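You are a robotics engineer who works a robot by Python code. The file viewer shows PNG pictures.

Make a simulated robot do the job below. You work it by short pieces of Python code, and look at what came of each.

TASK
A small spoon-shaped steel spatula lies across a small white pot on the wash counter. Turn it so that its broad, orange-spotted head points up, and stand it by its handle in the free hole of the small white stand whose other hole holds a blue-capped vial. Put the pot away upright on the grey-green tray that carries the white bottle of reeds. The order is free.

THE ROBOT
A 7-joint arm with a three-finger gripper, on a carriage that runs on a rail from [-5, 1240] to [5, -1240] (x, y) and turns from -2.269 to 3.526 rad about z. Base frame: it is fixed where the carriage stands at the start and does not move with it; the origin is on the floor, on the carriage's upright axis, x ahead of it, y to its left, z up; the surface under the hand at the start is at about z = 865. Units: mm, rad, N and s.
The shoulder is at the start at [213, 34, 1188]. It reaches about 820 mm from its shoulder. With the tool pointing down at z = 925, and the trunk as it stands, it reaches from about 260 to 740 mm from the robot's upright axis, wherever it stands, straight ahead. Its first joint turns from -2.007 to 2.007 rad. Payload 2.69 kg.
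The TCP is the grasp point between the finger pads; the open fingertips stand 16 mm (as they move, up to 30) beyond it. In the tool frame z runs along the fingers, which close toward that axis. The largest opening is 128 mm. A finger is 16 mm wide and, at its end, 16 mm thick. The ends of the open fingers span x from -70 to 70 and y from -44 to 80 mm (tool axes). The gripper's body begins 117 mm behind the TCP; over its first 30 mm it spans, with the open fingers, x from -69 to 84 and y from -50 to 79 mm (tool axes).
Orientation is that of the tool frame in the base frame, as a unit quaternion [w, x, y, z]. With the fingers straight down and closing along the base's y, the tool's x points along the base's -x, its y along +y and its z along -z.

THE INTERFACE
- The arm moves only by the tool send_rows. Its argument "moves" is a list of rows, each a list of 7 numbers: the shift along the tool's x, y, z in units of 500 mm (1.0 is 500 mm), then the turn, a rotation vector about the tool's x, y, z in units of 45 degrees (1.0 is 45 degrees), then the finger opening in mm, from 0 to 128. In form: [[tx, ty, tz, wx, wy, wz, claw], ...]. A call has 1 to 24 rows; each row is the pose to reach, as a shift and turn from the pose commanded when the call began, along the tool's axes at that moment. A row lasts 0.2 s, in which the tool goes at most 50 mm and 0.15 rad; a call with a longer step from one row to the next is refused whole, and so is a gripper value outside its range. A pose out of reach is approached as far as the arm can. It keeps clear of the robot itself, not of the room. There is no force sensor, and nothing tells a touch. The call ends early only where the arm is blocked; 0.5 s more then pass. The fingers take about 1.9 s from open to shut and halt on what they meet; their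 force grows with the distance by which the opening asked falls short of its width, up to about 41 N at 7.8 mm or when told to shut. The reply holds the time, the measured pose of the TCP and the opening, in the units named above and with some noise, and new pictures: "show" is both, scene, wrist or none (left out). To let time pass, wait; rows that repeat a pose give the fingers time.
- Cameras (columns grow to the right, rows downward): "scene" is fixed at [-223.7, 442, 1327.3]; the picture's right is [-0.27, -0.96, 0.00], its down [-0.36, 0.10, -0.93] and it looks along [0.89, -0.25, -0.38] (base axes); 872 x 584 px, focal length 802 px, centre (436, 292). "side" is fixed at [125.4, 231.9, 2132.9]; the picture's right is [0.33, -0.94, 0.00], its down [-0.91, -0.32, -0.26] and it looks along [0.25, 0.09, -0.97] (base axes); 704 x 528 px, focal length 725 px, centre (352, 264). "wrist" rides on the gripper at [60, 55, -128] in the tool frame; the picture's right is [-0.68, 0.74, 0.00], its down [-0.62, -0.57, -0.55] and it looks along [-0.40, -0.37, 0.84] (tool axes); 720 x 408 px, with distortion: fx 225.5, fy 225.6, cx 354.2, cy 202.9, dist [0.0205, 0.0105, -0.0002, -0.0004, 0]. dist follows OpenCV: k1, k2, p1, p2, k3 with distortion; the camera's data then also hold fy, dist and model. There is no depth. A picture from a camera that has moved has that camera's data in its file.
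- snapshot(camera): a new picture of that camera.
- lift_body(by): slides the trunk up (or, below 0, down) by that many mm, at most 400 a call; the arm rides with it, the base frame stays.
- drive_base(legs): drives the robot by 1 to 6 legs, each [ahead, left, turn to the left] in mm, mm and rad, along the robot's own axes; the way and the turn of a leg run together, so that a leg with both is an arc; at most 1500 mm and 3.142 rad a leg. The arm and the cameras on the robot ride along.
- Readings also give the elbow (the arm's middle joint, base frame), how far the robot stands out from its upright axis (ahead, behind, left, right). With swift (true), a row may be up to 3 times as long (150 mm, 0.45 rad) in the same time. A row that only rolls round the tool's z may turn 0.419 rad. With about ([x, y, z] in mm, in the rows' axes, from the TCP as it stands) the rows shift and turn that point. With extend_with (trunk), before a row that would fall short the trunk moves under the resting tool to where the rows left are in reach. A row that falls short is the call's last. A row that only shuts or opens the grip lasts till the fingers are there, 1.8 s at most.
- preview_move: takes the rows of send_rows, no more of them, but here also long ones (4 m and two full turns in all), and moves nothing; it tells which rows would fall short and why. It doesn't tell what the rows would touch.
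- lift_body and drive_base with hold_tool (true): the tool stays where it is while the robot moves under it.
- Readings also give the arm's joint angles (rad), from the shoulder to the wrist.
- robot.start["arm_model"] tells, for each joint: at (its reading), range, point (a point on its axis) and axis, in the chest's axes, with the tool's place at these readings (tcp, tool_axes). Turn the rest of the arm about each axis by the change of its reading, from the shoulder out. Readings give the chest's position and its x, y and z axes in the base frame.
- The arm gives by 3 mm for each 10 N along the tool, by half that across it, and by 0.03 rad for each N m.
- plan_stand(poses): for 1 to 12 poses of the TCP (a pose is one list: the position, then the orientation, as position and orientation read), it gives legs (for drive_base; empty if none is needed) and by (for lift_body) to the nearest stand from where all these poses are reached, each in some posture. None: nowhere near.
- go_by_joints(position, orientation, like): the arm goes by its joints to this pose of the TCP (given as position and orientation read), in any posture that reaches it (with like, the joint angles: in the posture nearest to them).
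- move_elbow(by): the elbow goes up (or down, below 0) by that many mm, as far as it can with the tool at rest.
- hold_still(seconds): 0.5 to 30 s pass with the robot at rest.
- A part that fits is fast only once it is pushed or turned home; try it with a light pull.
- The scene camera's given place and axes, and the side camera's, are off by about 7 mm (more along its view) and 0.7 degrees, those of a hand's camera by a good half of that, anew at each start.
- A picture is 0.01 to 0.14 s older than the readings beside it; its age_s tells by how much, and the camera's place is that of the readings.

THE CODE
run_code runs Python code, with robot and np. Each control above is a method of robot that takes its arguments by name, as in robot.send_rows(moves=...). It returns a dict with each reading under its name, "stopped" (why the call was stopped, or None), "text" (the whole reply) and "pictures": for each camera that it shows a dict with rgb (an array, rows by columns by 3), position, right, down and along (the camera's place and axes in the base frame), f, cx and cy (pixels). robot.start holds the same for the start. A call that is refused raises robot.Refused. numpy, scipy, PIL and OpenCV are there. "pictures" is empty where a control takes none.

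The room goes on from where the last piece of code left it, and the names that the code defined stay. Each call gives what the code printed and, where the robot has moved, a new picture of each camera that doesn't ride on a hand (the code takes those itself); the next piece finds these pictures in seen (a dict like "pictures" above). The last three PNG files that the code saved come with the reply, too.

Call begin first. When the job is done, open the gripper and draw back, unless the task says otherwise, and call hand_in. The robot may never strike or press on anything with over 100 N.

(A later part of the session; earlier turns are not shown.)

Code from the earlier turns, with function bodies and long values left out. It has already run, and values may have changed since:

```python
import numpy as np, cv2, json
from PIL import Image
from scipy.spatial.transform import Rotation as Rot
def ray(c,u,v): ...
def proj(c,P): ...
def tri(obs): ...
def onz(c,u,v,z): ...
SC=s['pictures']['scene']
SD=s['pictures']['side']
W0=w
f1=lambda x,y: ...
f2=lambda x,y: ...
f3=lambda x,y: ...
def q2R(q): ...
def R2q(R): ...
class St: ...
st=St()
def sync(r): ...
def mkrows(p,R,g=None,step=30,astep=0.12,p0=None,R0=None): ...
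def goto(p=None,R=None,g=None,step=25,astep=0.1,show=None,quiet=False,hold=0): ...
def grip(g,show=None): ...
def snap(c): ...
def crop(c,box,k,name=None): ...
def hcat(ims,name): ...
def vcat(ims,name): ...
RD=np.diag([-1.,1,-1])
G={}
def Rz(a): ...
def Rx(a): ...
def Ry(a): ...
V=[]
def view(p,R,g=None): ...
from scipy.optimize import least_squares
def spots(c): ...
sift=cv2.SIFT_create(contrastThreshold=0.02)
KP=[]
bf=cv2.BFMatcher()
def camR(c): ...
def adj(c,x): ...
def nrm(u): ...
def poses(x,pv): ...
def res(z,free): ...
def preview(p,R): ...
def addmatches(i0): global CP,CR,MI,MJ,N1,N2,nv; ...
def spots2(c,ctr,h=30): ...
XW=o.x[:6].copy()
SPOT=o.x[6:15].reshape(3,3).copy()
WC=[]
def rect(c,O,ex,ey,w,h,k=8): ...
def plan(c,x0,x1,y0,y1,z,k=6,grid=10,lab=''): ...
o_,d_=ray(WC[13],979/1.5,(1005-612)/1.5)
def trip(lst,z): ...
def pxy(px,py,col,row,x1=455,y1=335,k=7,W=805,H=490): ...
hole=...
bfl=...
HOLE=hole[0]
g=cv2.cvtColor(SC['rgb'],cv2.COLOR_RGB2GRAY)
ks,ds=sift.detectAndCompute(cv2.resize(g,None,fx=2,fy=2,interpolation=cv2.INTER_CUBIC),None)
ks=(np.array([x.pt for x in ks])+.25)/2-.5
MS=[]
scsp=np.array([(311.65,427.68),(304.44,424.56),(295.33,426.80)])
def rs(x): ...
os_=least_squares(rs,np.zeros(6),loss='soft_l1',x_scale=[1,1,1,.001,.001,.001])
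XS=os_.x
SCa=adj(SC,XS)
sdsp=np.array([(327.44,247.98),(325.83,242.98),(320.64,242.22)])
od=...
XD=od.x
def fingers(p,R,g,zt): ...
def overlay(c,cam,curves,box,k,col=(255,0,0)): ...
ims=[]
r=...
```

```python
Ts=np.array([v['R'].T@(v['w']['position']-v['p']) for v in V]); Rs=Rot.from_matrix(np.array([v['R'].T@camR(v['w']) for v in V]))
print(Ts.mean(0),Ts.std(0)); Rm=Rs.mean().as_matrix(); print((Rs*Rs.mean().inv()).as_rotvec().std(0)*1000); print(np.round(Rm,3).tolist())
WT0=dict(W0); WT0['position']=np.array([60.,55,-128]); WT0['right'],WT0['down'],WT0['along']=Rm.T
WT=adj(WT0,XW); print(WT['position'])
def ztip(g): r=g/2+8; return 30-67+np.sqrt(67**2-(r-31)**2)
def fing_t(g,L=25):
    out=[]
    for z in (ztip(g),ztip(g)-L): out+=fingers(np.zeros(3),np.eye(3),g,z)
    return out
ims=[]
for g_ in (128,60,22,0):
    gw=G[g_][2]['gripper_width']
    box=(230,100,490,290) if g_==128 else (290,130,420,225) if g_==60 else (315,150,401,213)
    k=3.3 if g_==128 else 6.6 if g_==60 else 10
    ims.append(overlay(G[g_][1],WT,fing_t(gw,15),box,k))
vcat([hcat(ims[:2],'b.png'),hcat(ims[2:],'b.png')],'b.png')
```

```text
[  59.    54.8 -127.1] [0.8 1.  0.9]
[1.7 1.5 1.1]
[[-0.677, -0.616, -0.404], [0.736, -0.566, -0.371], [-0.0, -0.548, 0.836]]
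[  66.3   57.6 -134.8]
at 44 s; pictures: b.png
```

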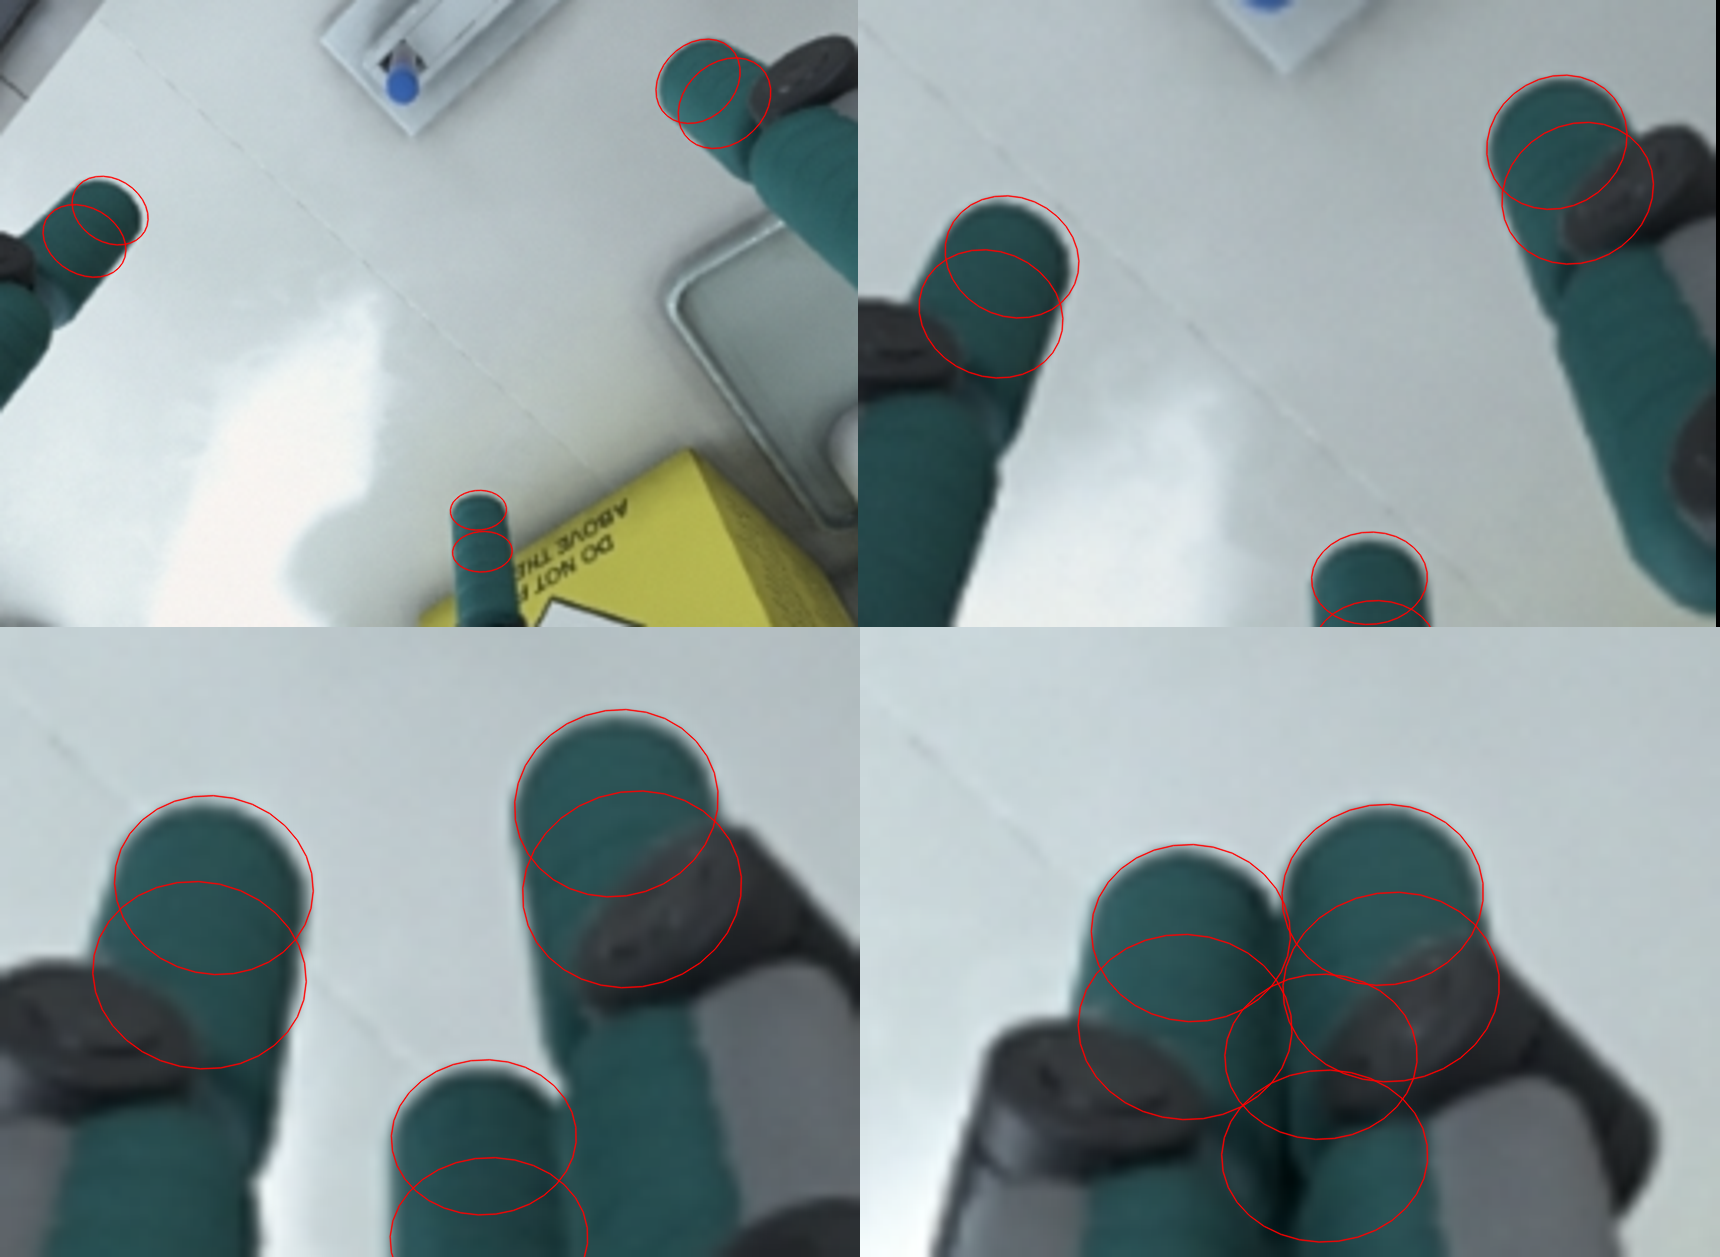

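```python
WT0['position']=np.array([59.4,54.8,-127.4]); WT=adj(WT0,XW)
st.last=r
goto([410,450,1010],RD)
r=robot.drive_base(legs=[[0,450,0]],hold_tool=True); print(r['text'])
```

```text
t 45.8 pos [408.7, 447.7, 1011.2] err [-1.3 -2.3  1.2] mrad [-2. -2.  6.] w 2.1 q [-0.166, -0.976, 0.801, 0.822, -0.583, 1.841, 0.555]
time: 55.1
position: [409.4, 445.1, 1012.0]
orientation: [0.001, -0.002, 1.0, -0.002]
gripper_width: 2.1
joint angles: [1.035, -1.492, 0.155, 1.901, -0.36, 1.278, 0.101]
elbow: [212.6, 346.3, 1367.6]
trunk travel left (down, up): [-707.0, 283.0]
robot x, y, heading: [0.1, 446.5, -0.002]
stands out: [481.0, 218.0, 1002.0, 1899.0]
chest position: [-1.7, 447.6, 1090.7]
chest axes: [[1.0, 0.0, 0.0], [0.0, 1.0, 0.0001], [0.0, -0.0001, 1.0]]
at 55 s; pictures: scene, side
```

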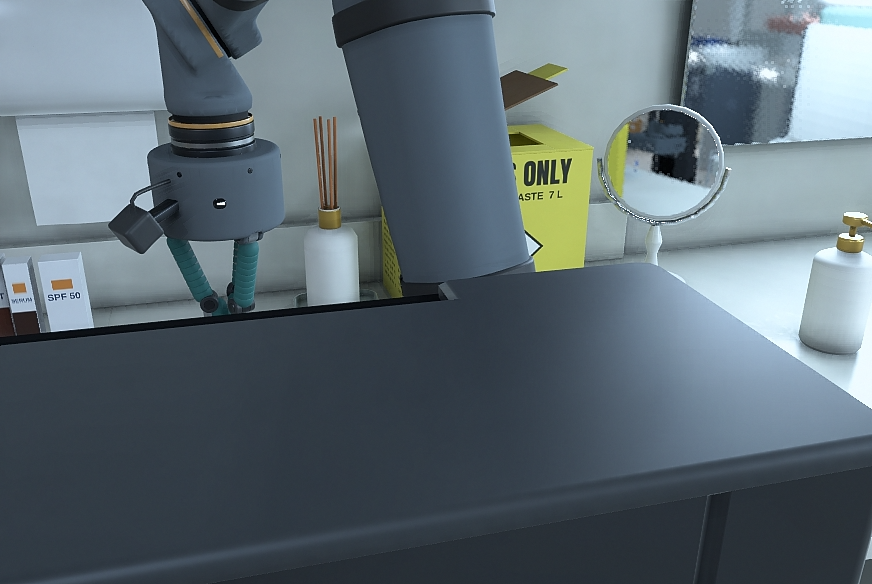

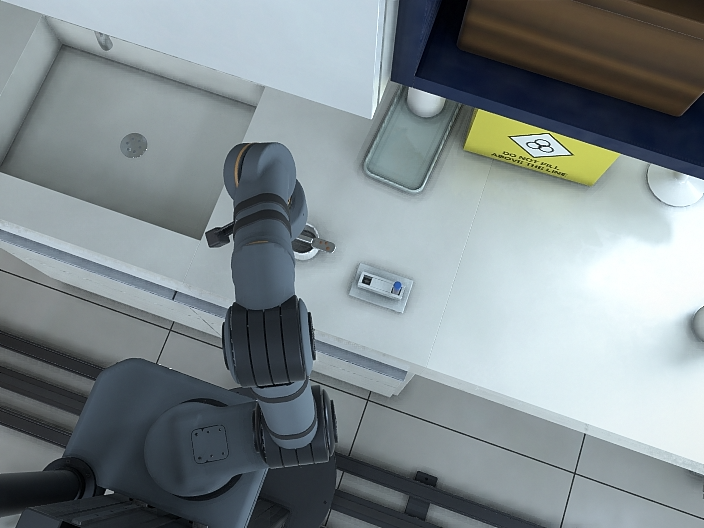

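```python
r=robot.drive_base(legs=[[0,440,0]],hold_tool=True); print(r['text'])
sync(r)
```

```text
time: 64.5
position: [408.3, 448.7, 1011.3]
orientation: [0.002, 0.0, 1.0, -0.002]
gripper_width: 2.1
joint angles: [1.333, -0.592, 0.606, 1.178, -0.483, 1.616, -1.227]
elbow: [234.4, 607.5, 1305.9]
trunk travel left (down, up): [-707.0, 283.0]
robot x, y, heading: [-2.9, 890.2, 0.001]
stands out: [482.0, 219.0, 559.0, 2342.0]
chest position: [-3.6, 891.9, 1090.9]
chest axes: [[1.0, -0.0023, 0.0], [0.0023, 1.0, 0.0], [0.0, 0.0, 1.0]]
at 65 s; pictures: scene, side
```

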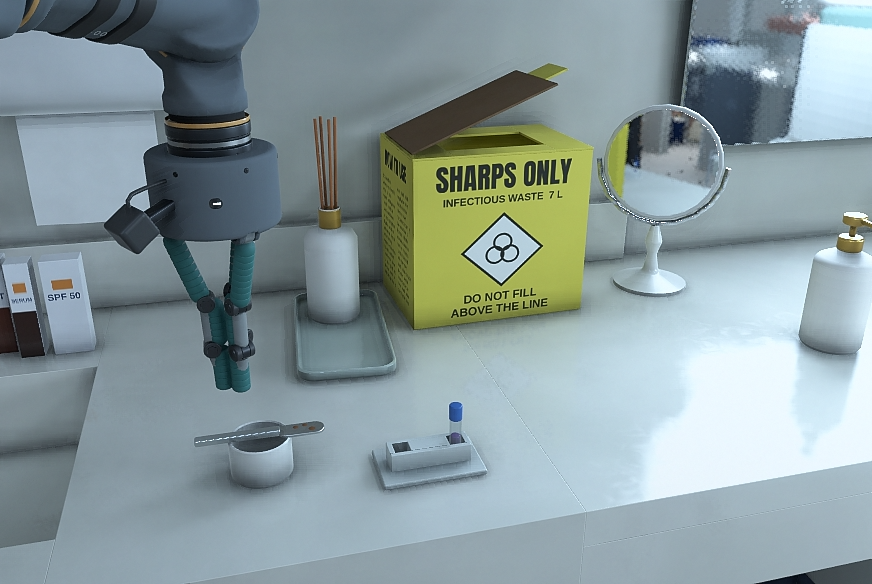

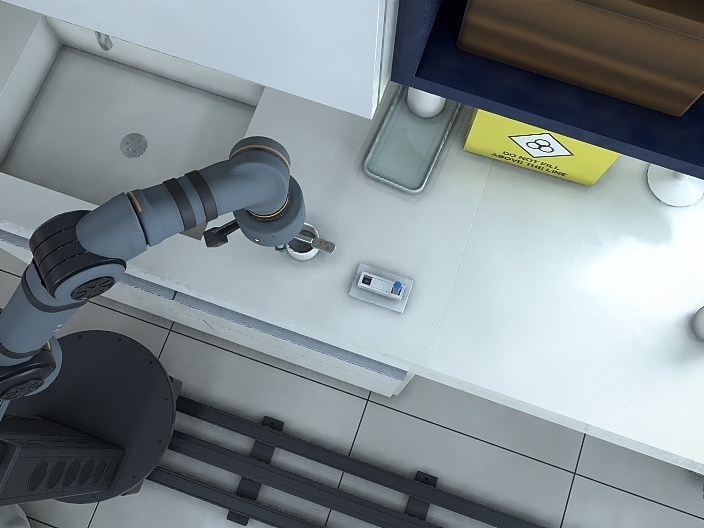

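```python
RP=Rz(-150)@RD
def Rfinal(az,u=None,pitch=0):
    u=np.array([np.cos(np.radians(300)),np.sin(np.radians(300)),0]) if u is None else u
    zt=np.array([0,0,1.]); zt=zt-u*(zt@u); zt/=np.linalg.norm(zt)
    A=np.stack([u,zt,np.cross(u,zt)],1)
    d=np.array([np.cos(np.radians(az)),np.sin(np.radians(az)),0]);dn=np.array([0,0,-1.])
    return np.stack([dn,d,np.cross(dn,d)],1)@A.T
RF=Rfinal(-55)
print(RP@np.array([.5,-.866,0]))
goto([430,440,1000],Rz(-75)@RD,g=44,astep=0.14)
goto([440,435,1000],RP,astep=0.14)
preview([405,319,1000],RF)
print(robot.plan_stand(poses=[[405,319,928]+R2q(RF),[405,319,1000]+R2q(RF),[449,432,925]+R2q(RP)])['text'])
```

```text
[0. 1. 0.]
t 67.1 pos [430.7, 440.1, 998.3] err [ 0.7  0.1 -1.7] mrad [-1.6  1.2  2. ] w 43.8 q [1.237, -0.487, 0.679, 1.101, -0.489, 1.628, 0.066]
t 69.6 pos [440.7, 434.5, 1000.2] err [ 0.7 -0.5  0.2] mrad [3.3 3.  0.3] w 43.8 q [1.093, -0.3, 0.691, 1.073, -0.497, 1.653, 1.326]
every row is in reach
legs: [[0.1, -69.1, 0.0]]
by: 0.0
at 70 s; pictures: scene, side
```

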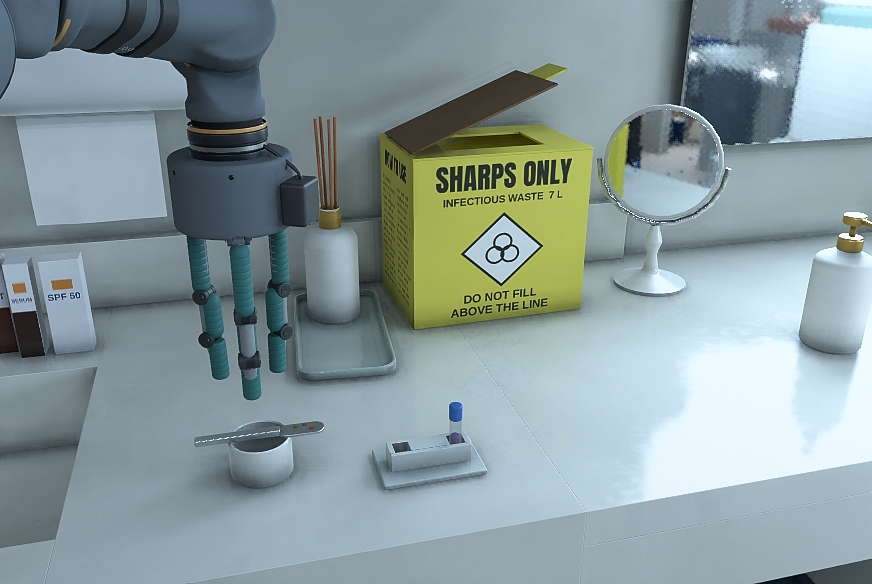

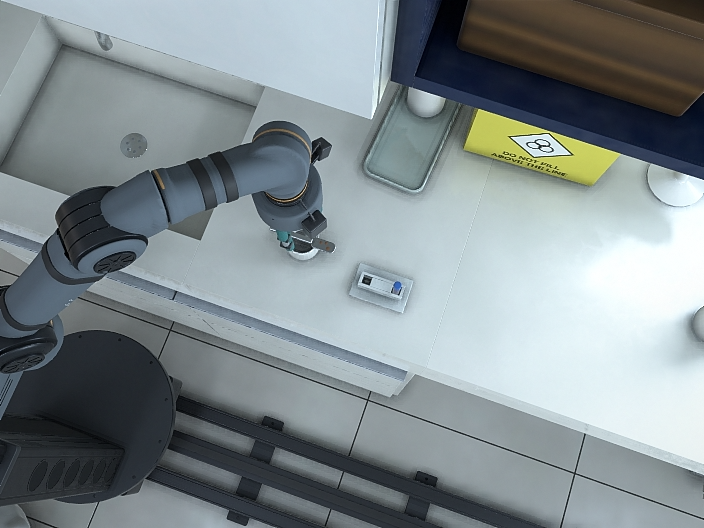

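```python
def previewpath(W):
    rows=[[float(x) for x in [*(st.R.T@(np.array(p)-st.p)/500),*(Rot.from_matrix(st.R.T@R).as_rotvec()/(np.pi/4)),st.g]] for p,R in W]
    r=robot.preview_move(moves=rows); print(r['text']); return r
previewpath([([449,432,925],RP),([449,432,1000],RP),([405,319,1000],RF),([405,319,950],RF),([405,319,925],RF),([380,355,925],RF),([380,355,1000],RF)])
for W in ([[405,319,925]+R2q(RF)],[[405,319,1000]+R2q(RF)],[[449,432,925]+R2q(RP)]): print(robot.plan_stand(poses=W)['text'])
```

```text
every row is in reach
legs: []
by: 0.0
legs: []
by: 0.0
legs: [[0.1, -69.1, 0.0]]
by: 0.0
at 70 s; pictures: scene, side
```

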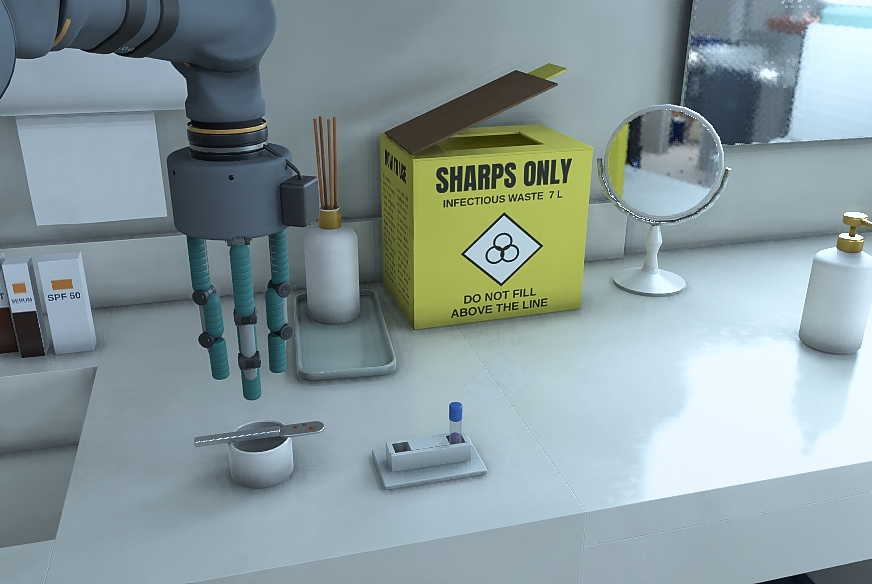

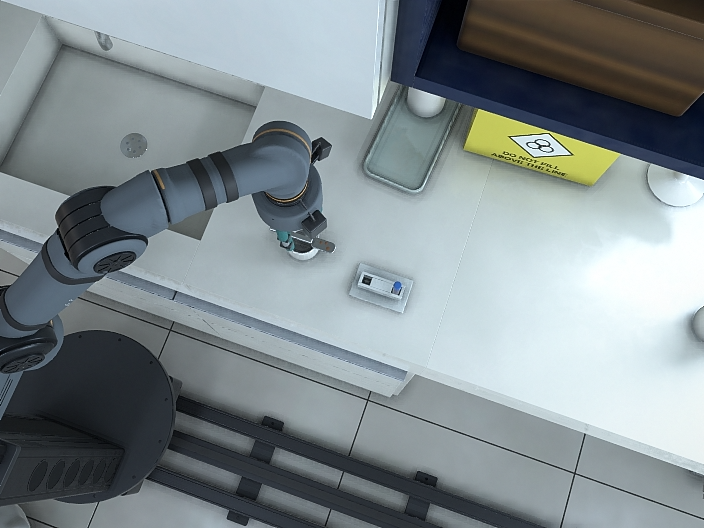

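```python
grip(20)
goto([405,319,1010],RF)
r=goto([405,319,945],RF,step=12)
print(r['text'])
def wcam(r=None):
    a=robot.snapshot(camera='wrist'); c=a['pictures']['wrist']; return adj(c,XW)
c=wcam(); crop(c,(0,0,720,408),2,'w.png')
```

```text
t 70.4 pos [440.6, 434.4, 1000.2] err [ 0.6 -0.6  0.2] mrad [3.3 3.  0.3] w 20.0 q [1.093, -0.3, 0.691, 1.073, -0.497, 1.653, 1.326]
t 75.1 pos [405.0, 317.8, 1009.5] err [ 0.  -1.2 -0.5] mrad [ 2.3 -0.9  1.3] w 20.0 q [-0.119, 1.602, 0.979, 1.847, -0.096, -1.545, 1.665]
t 76.7 pos [404.7, 319.1, 945.0] err [-0.3  0.1  0. ] mrad [ 2.3 -0.9  1.3] w 20.0 q [-0.113, 1.593, 1.183, 1.751, -0.031, -1.663, 1.656]
time: 76.7
position: [404.7, 319.1, 945.0]
orientation: [0.706, 0.597, 0.38, 0.032]
gripper_width: 20.0
joint angles: [-0.113, 1.593, 1.183, 1.751, -0.031, -1.663, 1.656]
elbow: [238.1, 631.3, 1165.8]
joints allow a turn about the tool's z of: [1.222, -4.538]
trunk travel left (down, up): [-707.0, 283.0]
robot x, y, heading: [-2.8, 890.2, 0.001]
stands out: [443.0, 219.0, 559.0, 2342.0]
chest position: [-2.2, 892.3, 1090.8]
chest axes: [[1.0, -0.0023, 0.0], [0.0023, 1.0, 0.0], [0.0, 0.0, 1.0]]
at 77 s; pictures: scene, side, w.png
```

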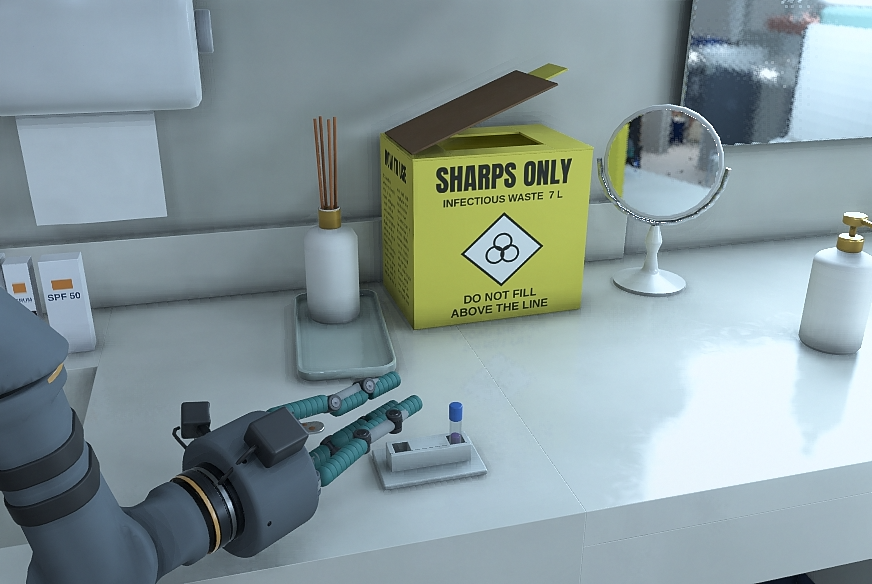

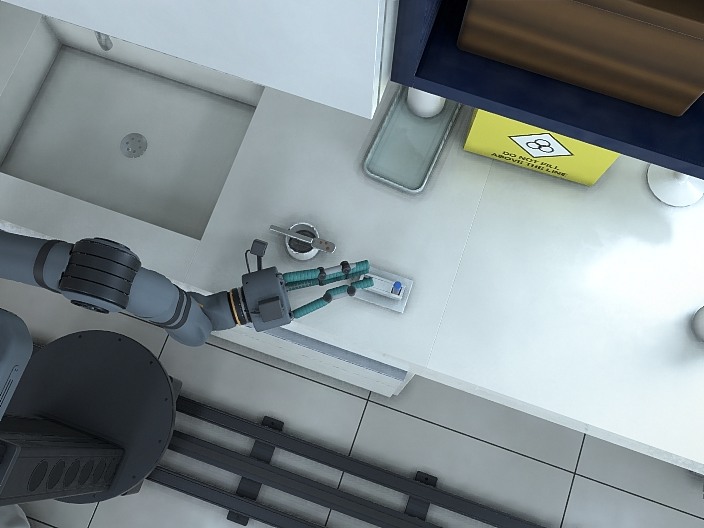

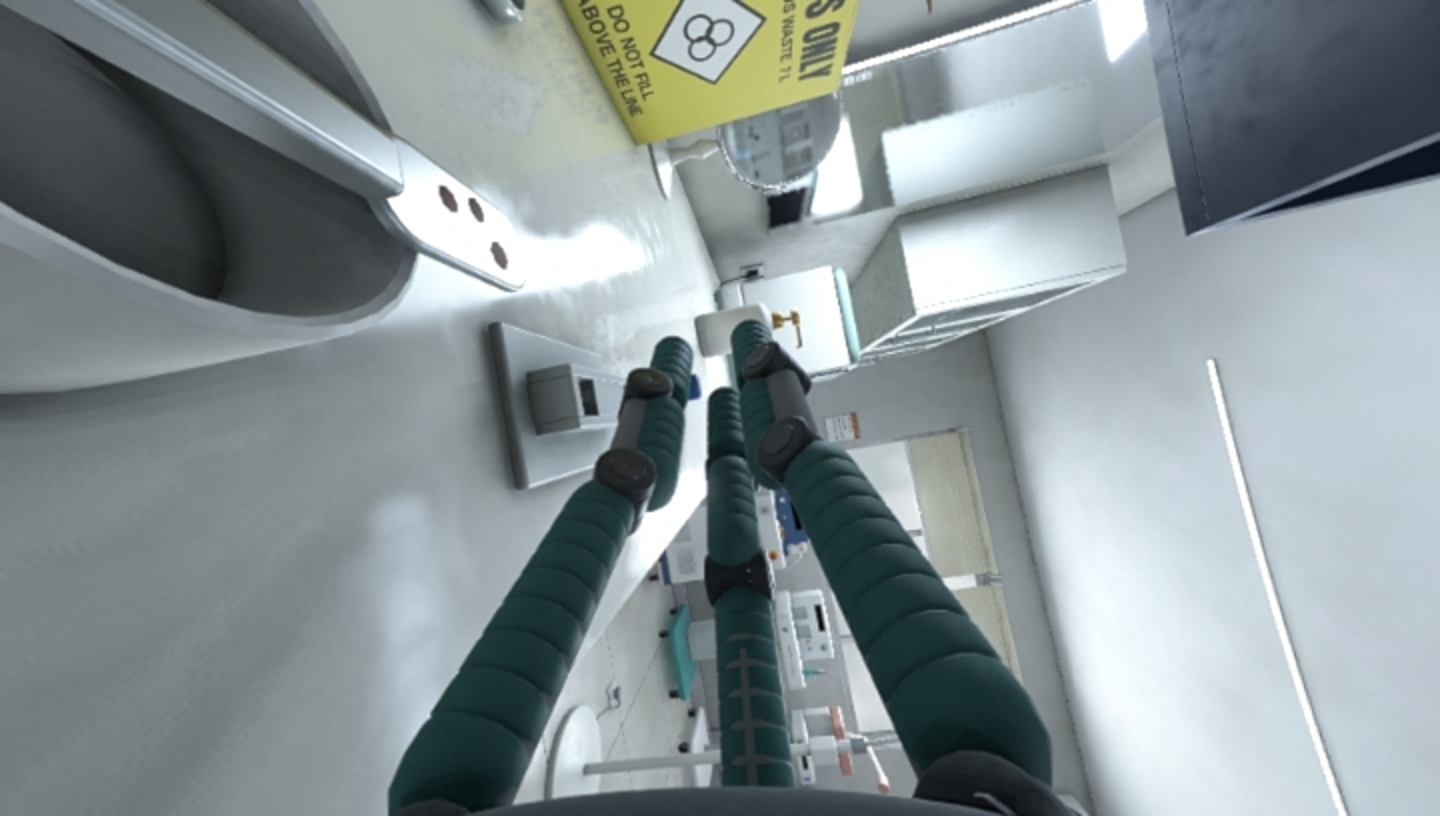

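```python
CL=c; scL=snap('scene'); rL=r
def circ(cx,cy,z,r,n=73): t=np.linspace(0,2*np.pi,n); return np.c_[cx+r*np.cos(t),cy+r*np.sin(t),np.full(n,z)]
def seg(a,b,n=12): return np.linspace(a,b,n)
def boxlines(x0,x1,y0,y1,z0,z1):
    L=[]
    for z in (z0,z1): L+=[seg([x0,y0,z],[x0,y1,z]),seg([x1,y0,z],[x1,y1,z]),seg([x0,y0,z],[x1,y0,z]),seg([x0,y1,z],[x1,y1,z])]
    for x in(x0,x1):
        for y in(y0,y1): L.append(seg([x,y,z0],[x,y,z1]))
    return L
POT=np.array([448.8,431.7,903.5])
def holel(): return boxlines(HOLE[0]-8,HOLE[0]+8,HOLE[1]-8,HOLE[1]+8,HOLE[2],HOLE[2])[:4]
model=[circ(*POT,29.3),circ(*POT,26.3)]+boxlines(444.3,453.7,412,492,903.5,909.5)+holel()+[circ(*p,2.5) for p in SPOT]
overlay(CL,CL,model,(0,0,330,250),4).save('a.png')
overlay(WC[13],WC[13],model,(80,0,300,330),4).save('b.png')
u=proj(SCa,rL['position'])[0].astype(int)
overlay(scL,SCa,fingers(np.array(rL['position']),q2R(rL['orientation']),20,ztip(20))+holel(),(350,360,470,470),7).save('c.png')
goto([405,319,1010],RF)
goto([449,432,1000],RP)
```

```text
code14:36: RuntimeWarning: invalid value encountered in cast
  cv2.polylines(im,[np.round(u*16).astype(np.int32)],False,col,1,cv2.LINE_AA,4)
t 77.8 pos [405.4, 317.6, 1010.3] err [ 0.4 -1.4  0.3] mrad [ 7.5  0.7 -0.1] w 20.0 q [-0.122, 1.602, 0.977, 1.843, -0.098, -1.534, 1.663]
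t 81.7 pos [449.6, 431.7, 999.8] err [ 0.6 -0.3 -0.2] mrad [0.9 4.4 0.3] w 20.0 q [0.738, 0.164, 0.717, 1.019, -0.517, 1.691, 1.201]
at 82 s; pictures: scene, side, a.png, b.png, c.png
```

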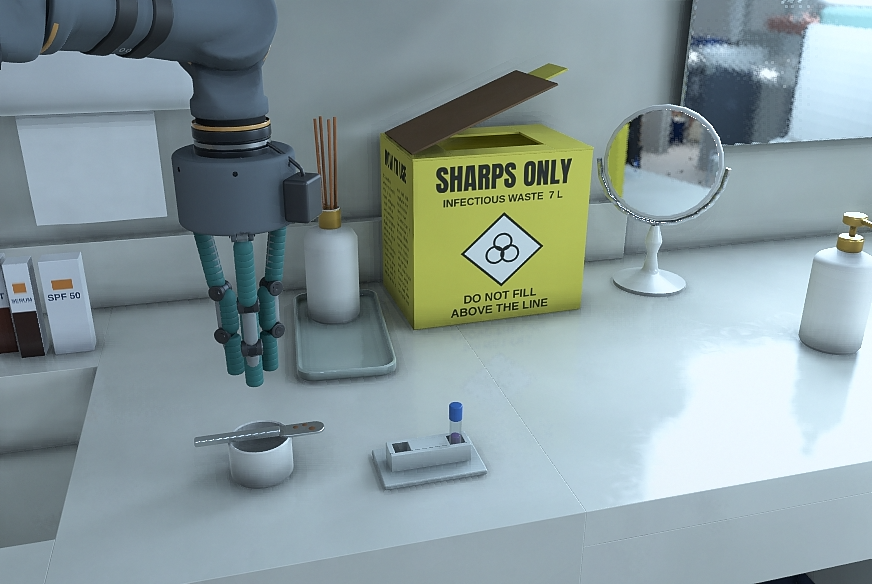

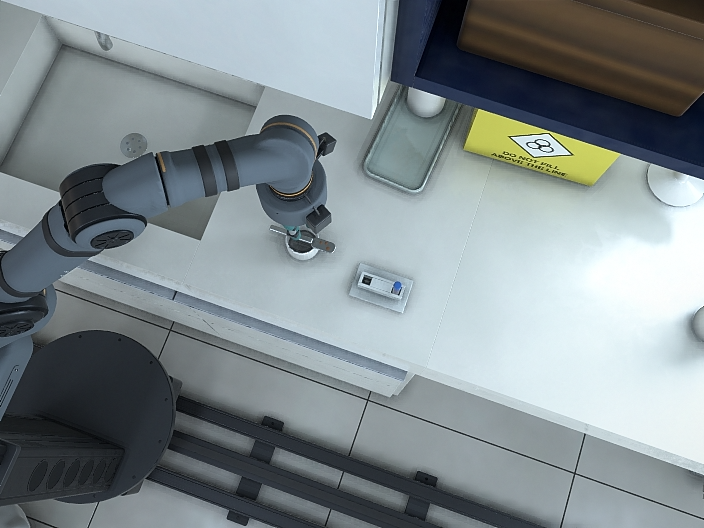

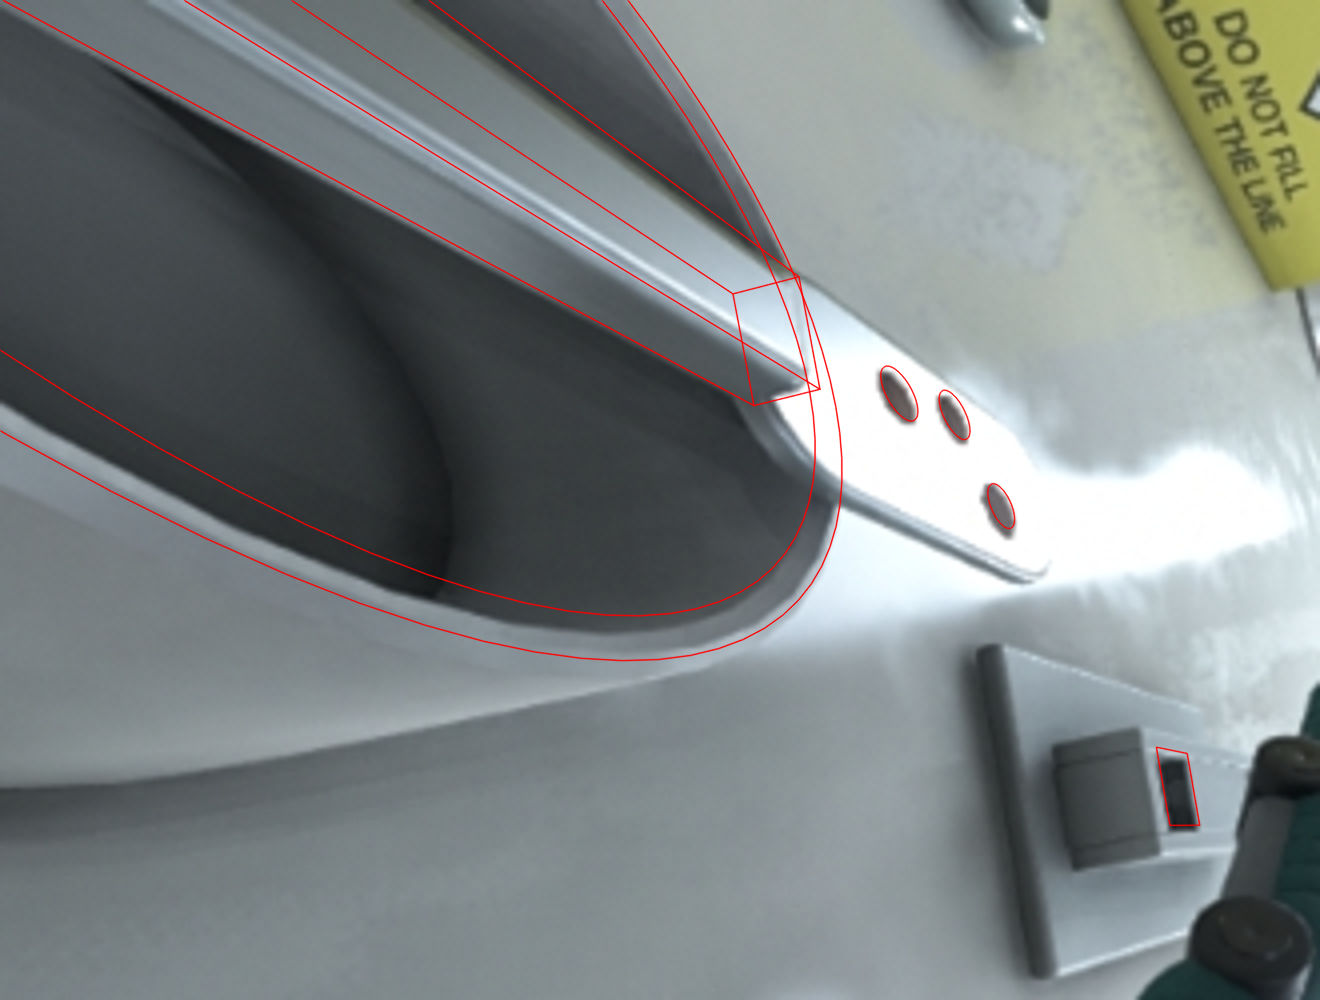

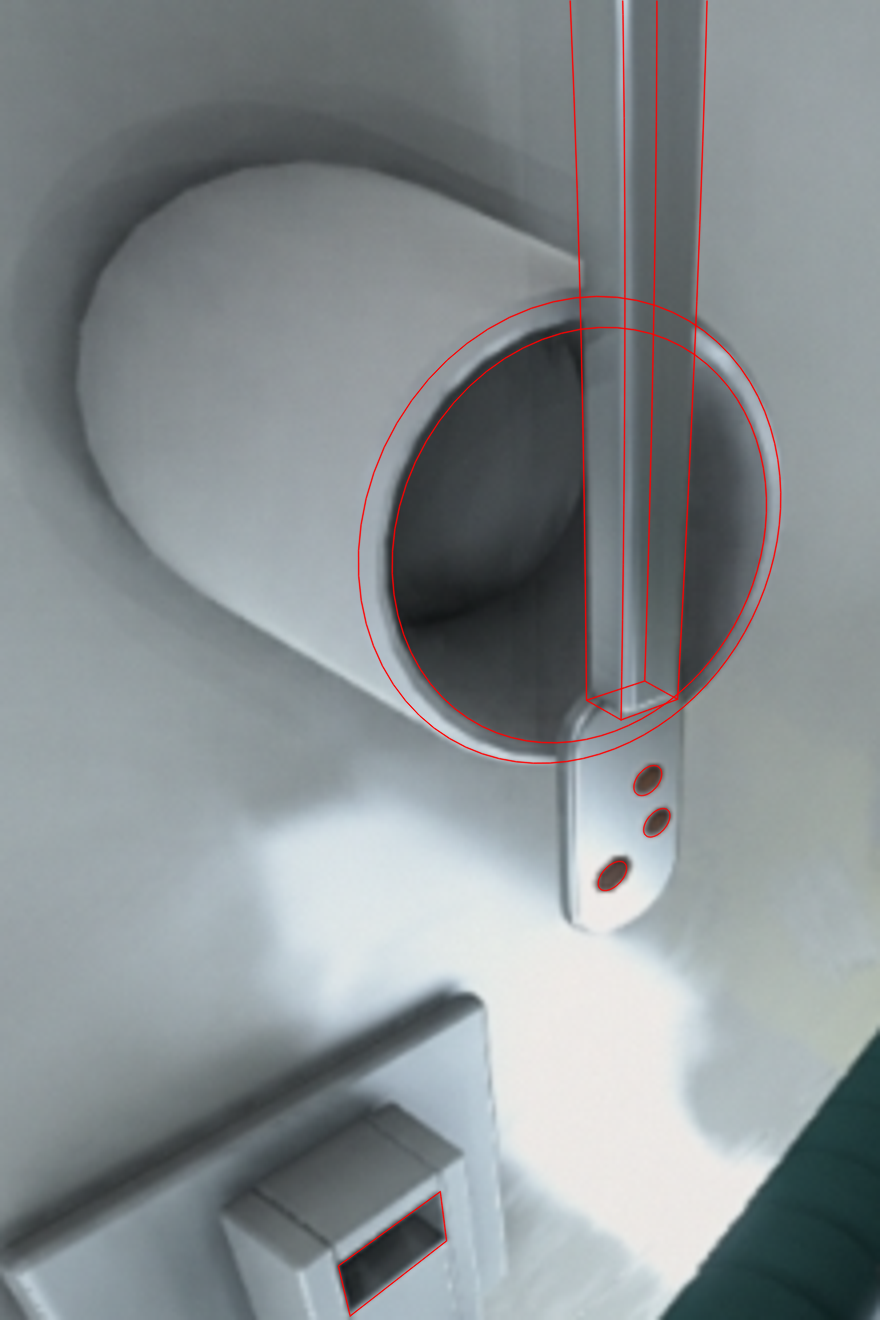

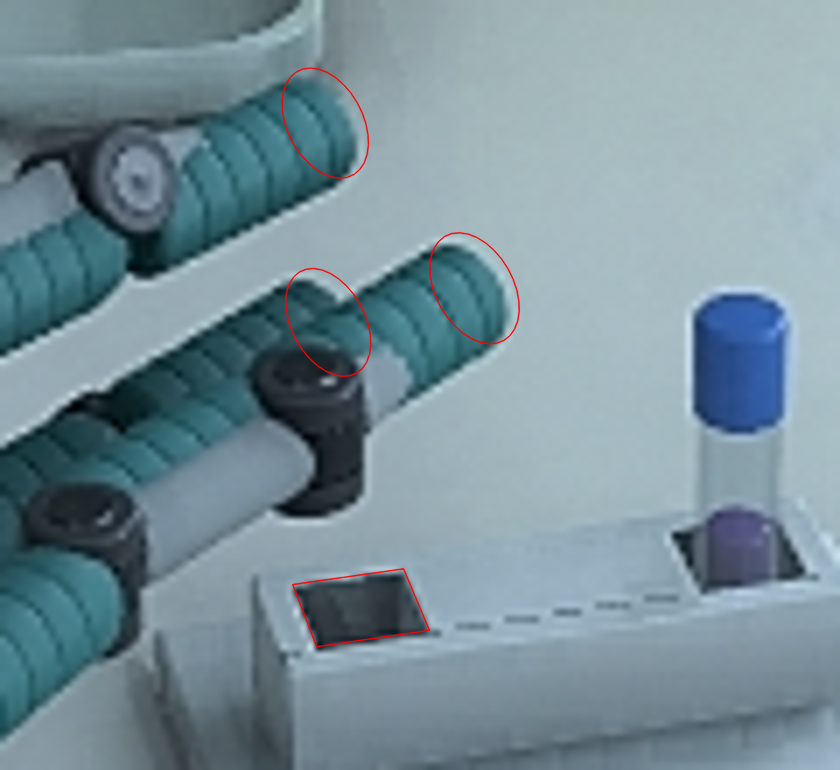

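```python
POT[2]=903.3
model=[circ(*POT,29.3),circ(*POT,26.6)]+boxlines(444.3,453.7,412,492,903.3,909.3)+[circ(*p,2.5) for p in SPOT]
def T2cam(p,R):
    c=dict(WT); c['position']=p+R@WT['position']
    for k in('right','down','along'): c[k]=R@WT[k]
    return c
def look(model=None,ctr=None,hw=55,hs=50):
    r=robot.snapshot(camera='wrist'); c=adj(r['pictures']['wrist'],XW); sc=snap('scene'); l=st.last
    # tool pose implied by the camera's place
    Rt=camR(c)@camR(WT).T; pt=c['position']-Rt@WT['position']
    p=np.array(l['position']);R=q2R(l['orientation']);g=l['gripper_width']
    print('tool by cam',pt,'by reading',p,'tilt mrad',Rt[:2,2]*1000,R[:2,2]*1000)
    ctr=POT if ctr is None else ctr; model=model or []
    u=proj(c,ctr)[0].astype(int); v=proj(SCa,ctr)[0].astype(int)
    a=overlay(c,c,model,(u[0]-hw*2,u[1]-hw,u[0]+hw*2,u[1]+hw),330/hw)
    b=overlay(sc,SCa,model+fingers(pt,Rt,g,ztip(g)),(v[0]-int(hs*1.5),v[1]-hs,v[0]+int(hs*1.5),v[1]+hs),440/hs)
    vcat([a,b],'l.png'); return c,sc,pt,Rt
grip(30)
goto([454.7,433.5,965],RP)
goto([454.7,433.5,943],RP,step=6,hold=2)
L=look(model)
```

```text
t 82.2 pos [449.4, 431.8, 1000.0] err [ 0.4 -0.2  0. ] mrad [0.9 4.4 0.3] w 30.2 q [0.738, 0.164, 0.717, 1.019, -0.515, 1.691, 1.201]
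t 83.1 pos [456.7, 433.9, 965.3] err [2.  0.4 0.3] mrad [2.8 4.9 0.3] w 30.1 q [0.7, 0.202, 0.744, 1.117, -0.45, 1.529, 1.269]
t 84.4 pos [454.4, 432.8, 944.3] err [-0.3 -0.7  1.3] mrad [0.9 4.4 0.3] w 30.1 q [0.684, 0.227, 0.763, 1.173, -0.414, 1.433, 1.295]
tool by cam [454.5 433.3 942.9] by reading [454.4 432.8 944.3] tilt mrad [-5.1  1.1] [-4.4  0.9]
at 84 s; pictures: scene, side, l.png
```

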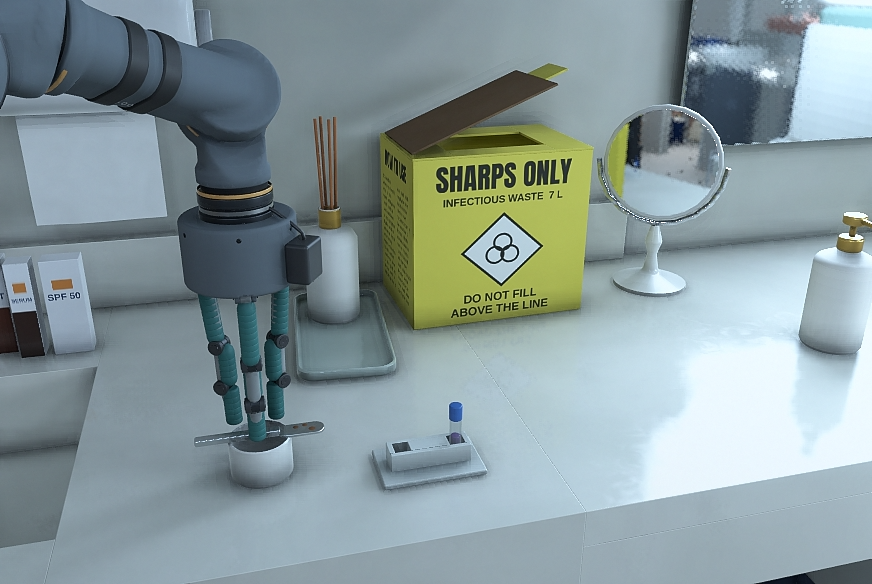

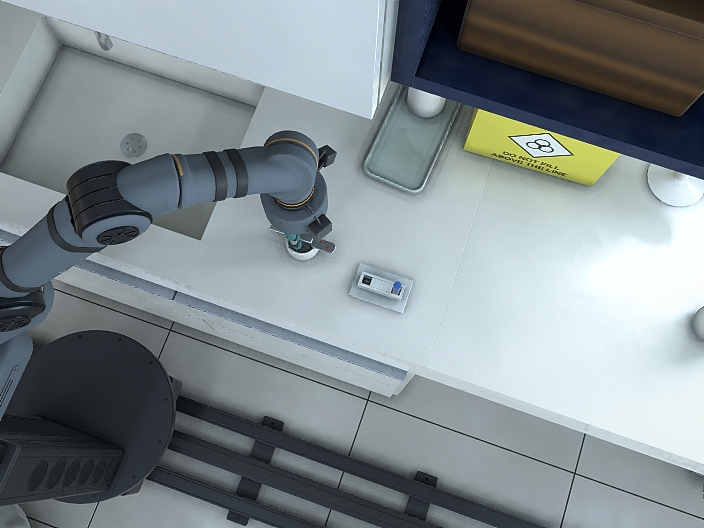

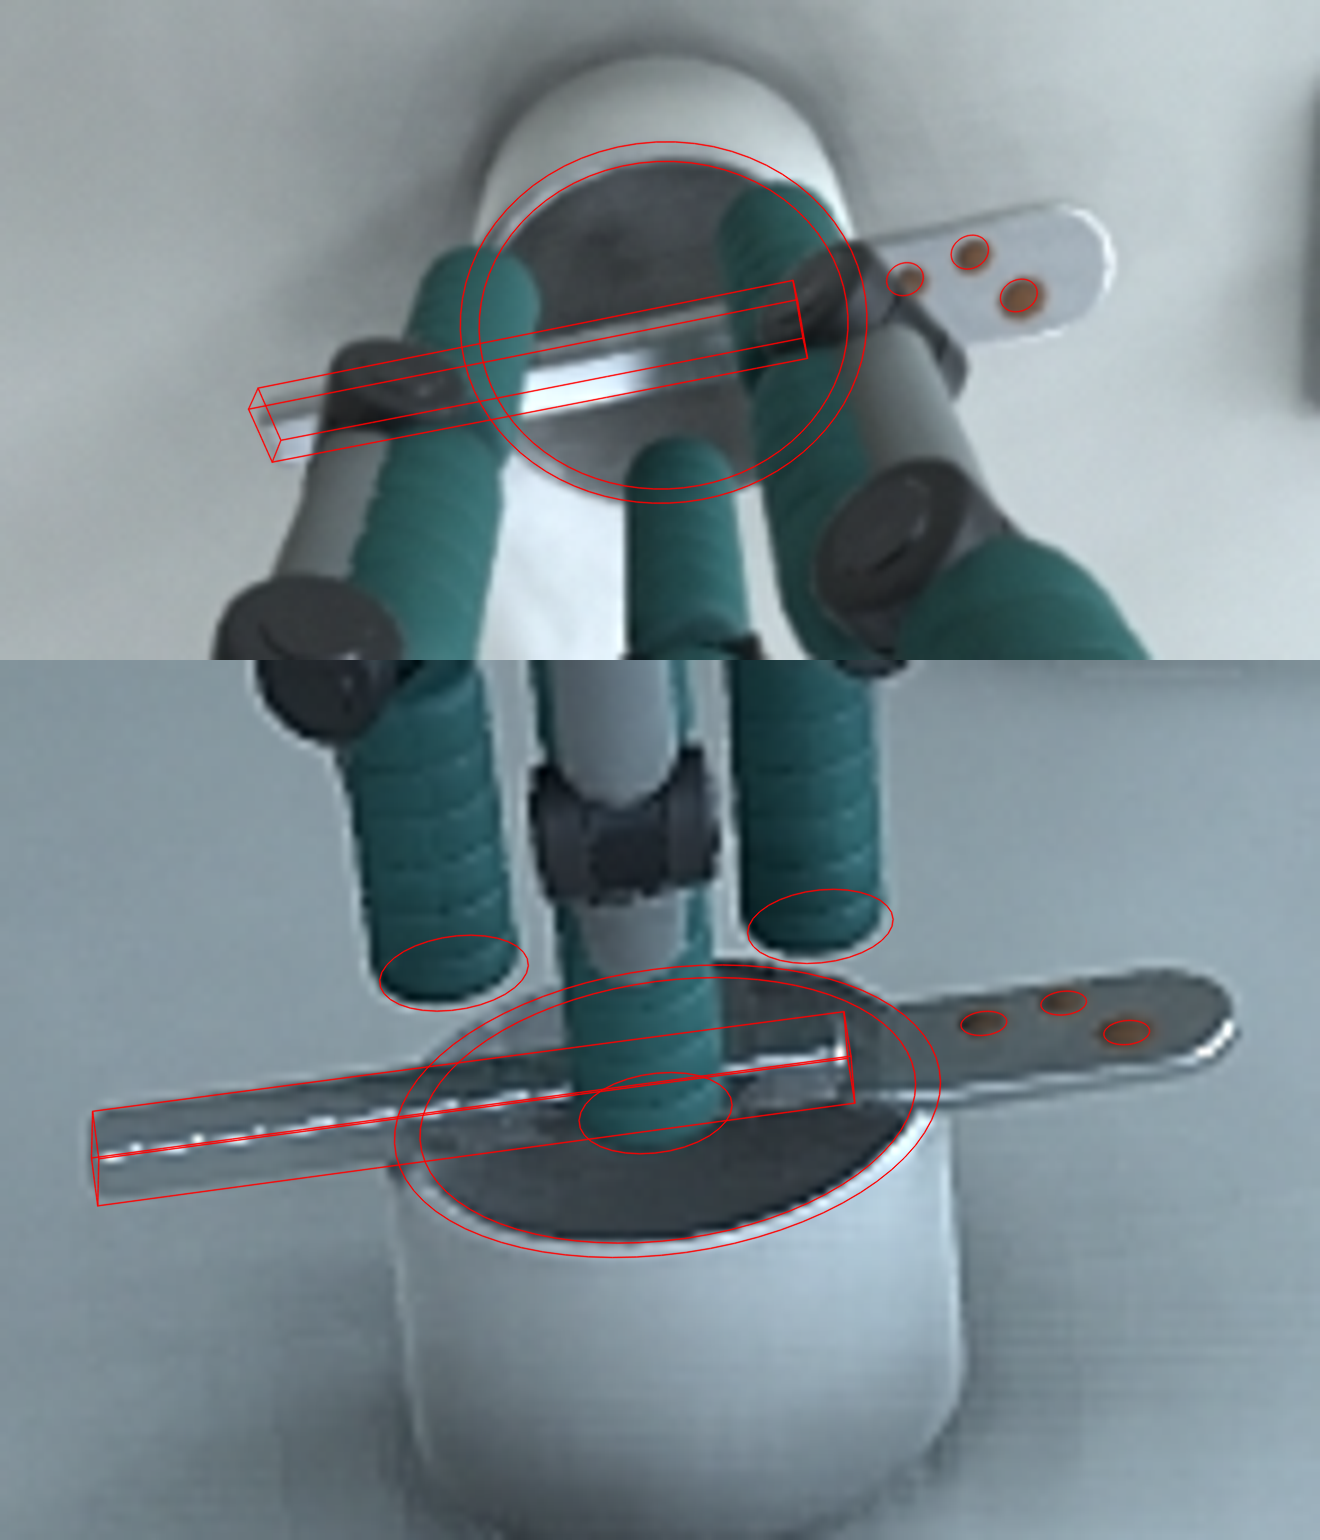

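```python
goto([454.5,432.3,934.4],RP,step=3,hold=2)
L=look(model); Image.open('l.png').save('l0.png')
goto([453.5,432.0,934.0],RP,g=21,step=0.4,hold=2)
L=look(model)
```

```text
t 85.5 pos [453.9, 431.1, 935.1] err [-0.6 -1.2  0.7] mrad [0.9 4.4 0.3] w 30.1 q [0.679, 0.234, 0.778, 1.182, -0.403, 1.403, 1.306]
tool by cam [454.8 431.8 935.4] by reading [453.9 431.1 935.1] tilt mrad [-6.3  0.8] [-4.4  0.9]
t 86.9 pos [454.5, 432.6, 932.9] err [ 1.   0.6 -1.1] mrad [0.9 4.4 0.3] w 21.4 q [0.677, 0.237, 0.775, 1.19, -0.4, 1.395, 1.306]
tool by cam [454.7 434.2 933.1] by reading [454.5 432.6 932.9] tilt mrad [-3.   0.2] [-4.4  0.9]
at 87 s; pictures: scene, side, l0.png, l.png
```

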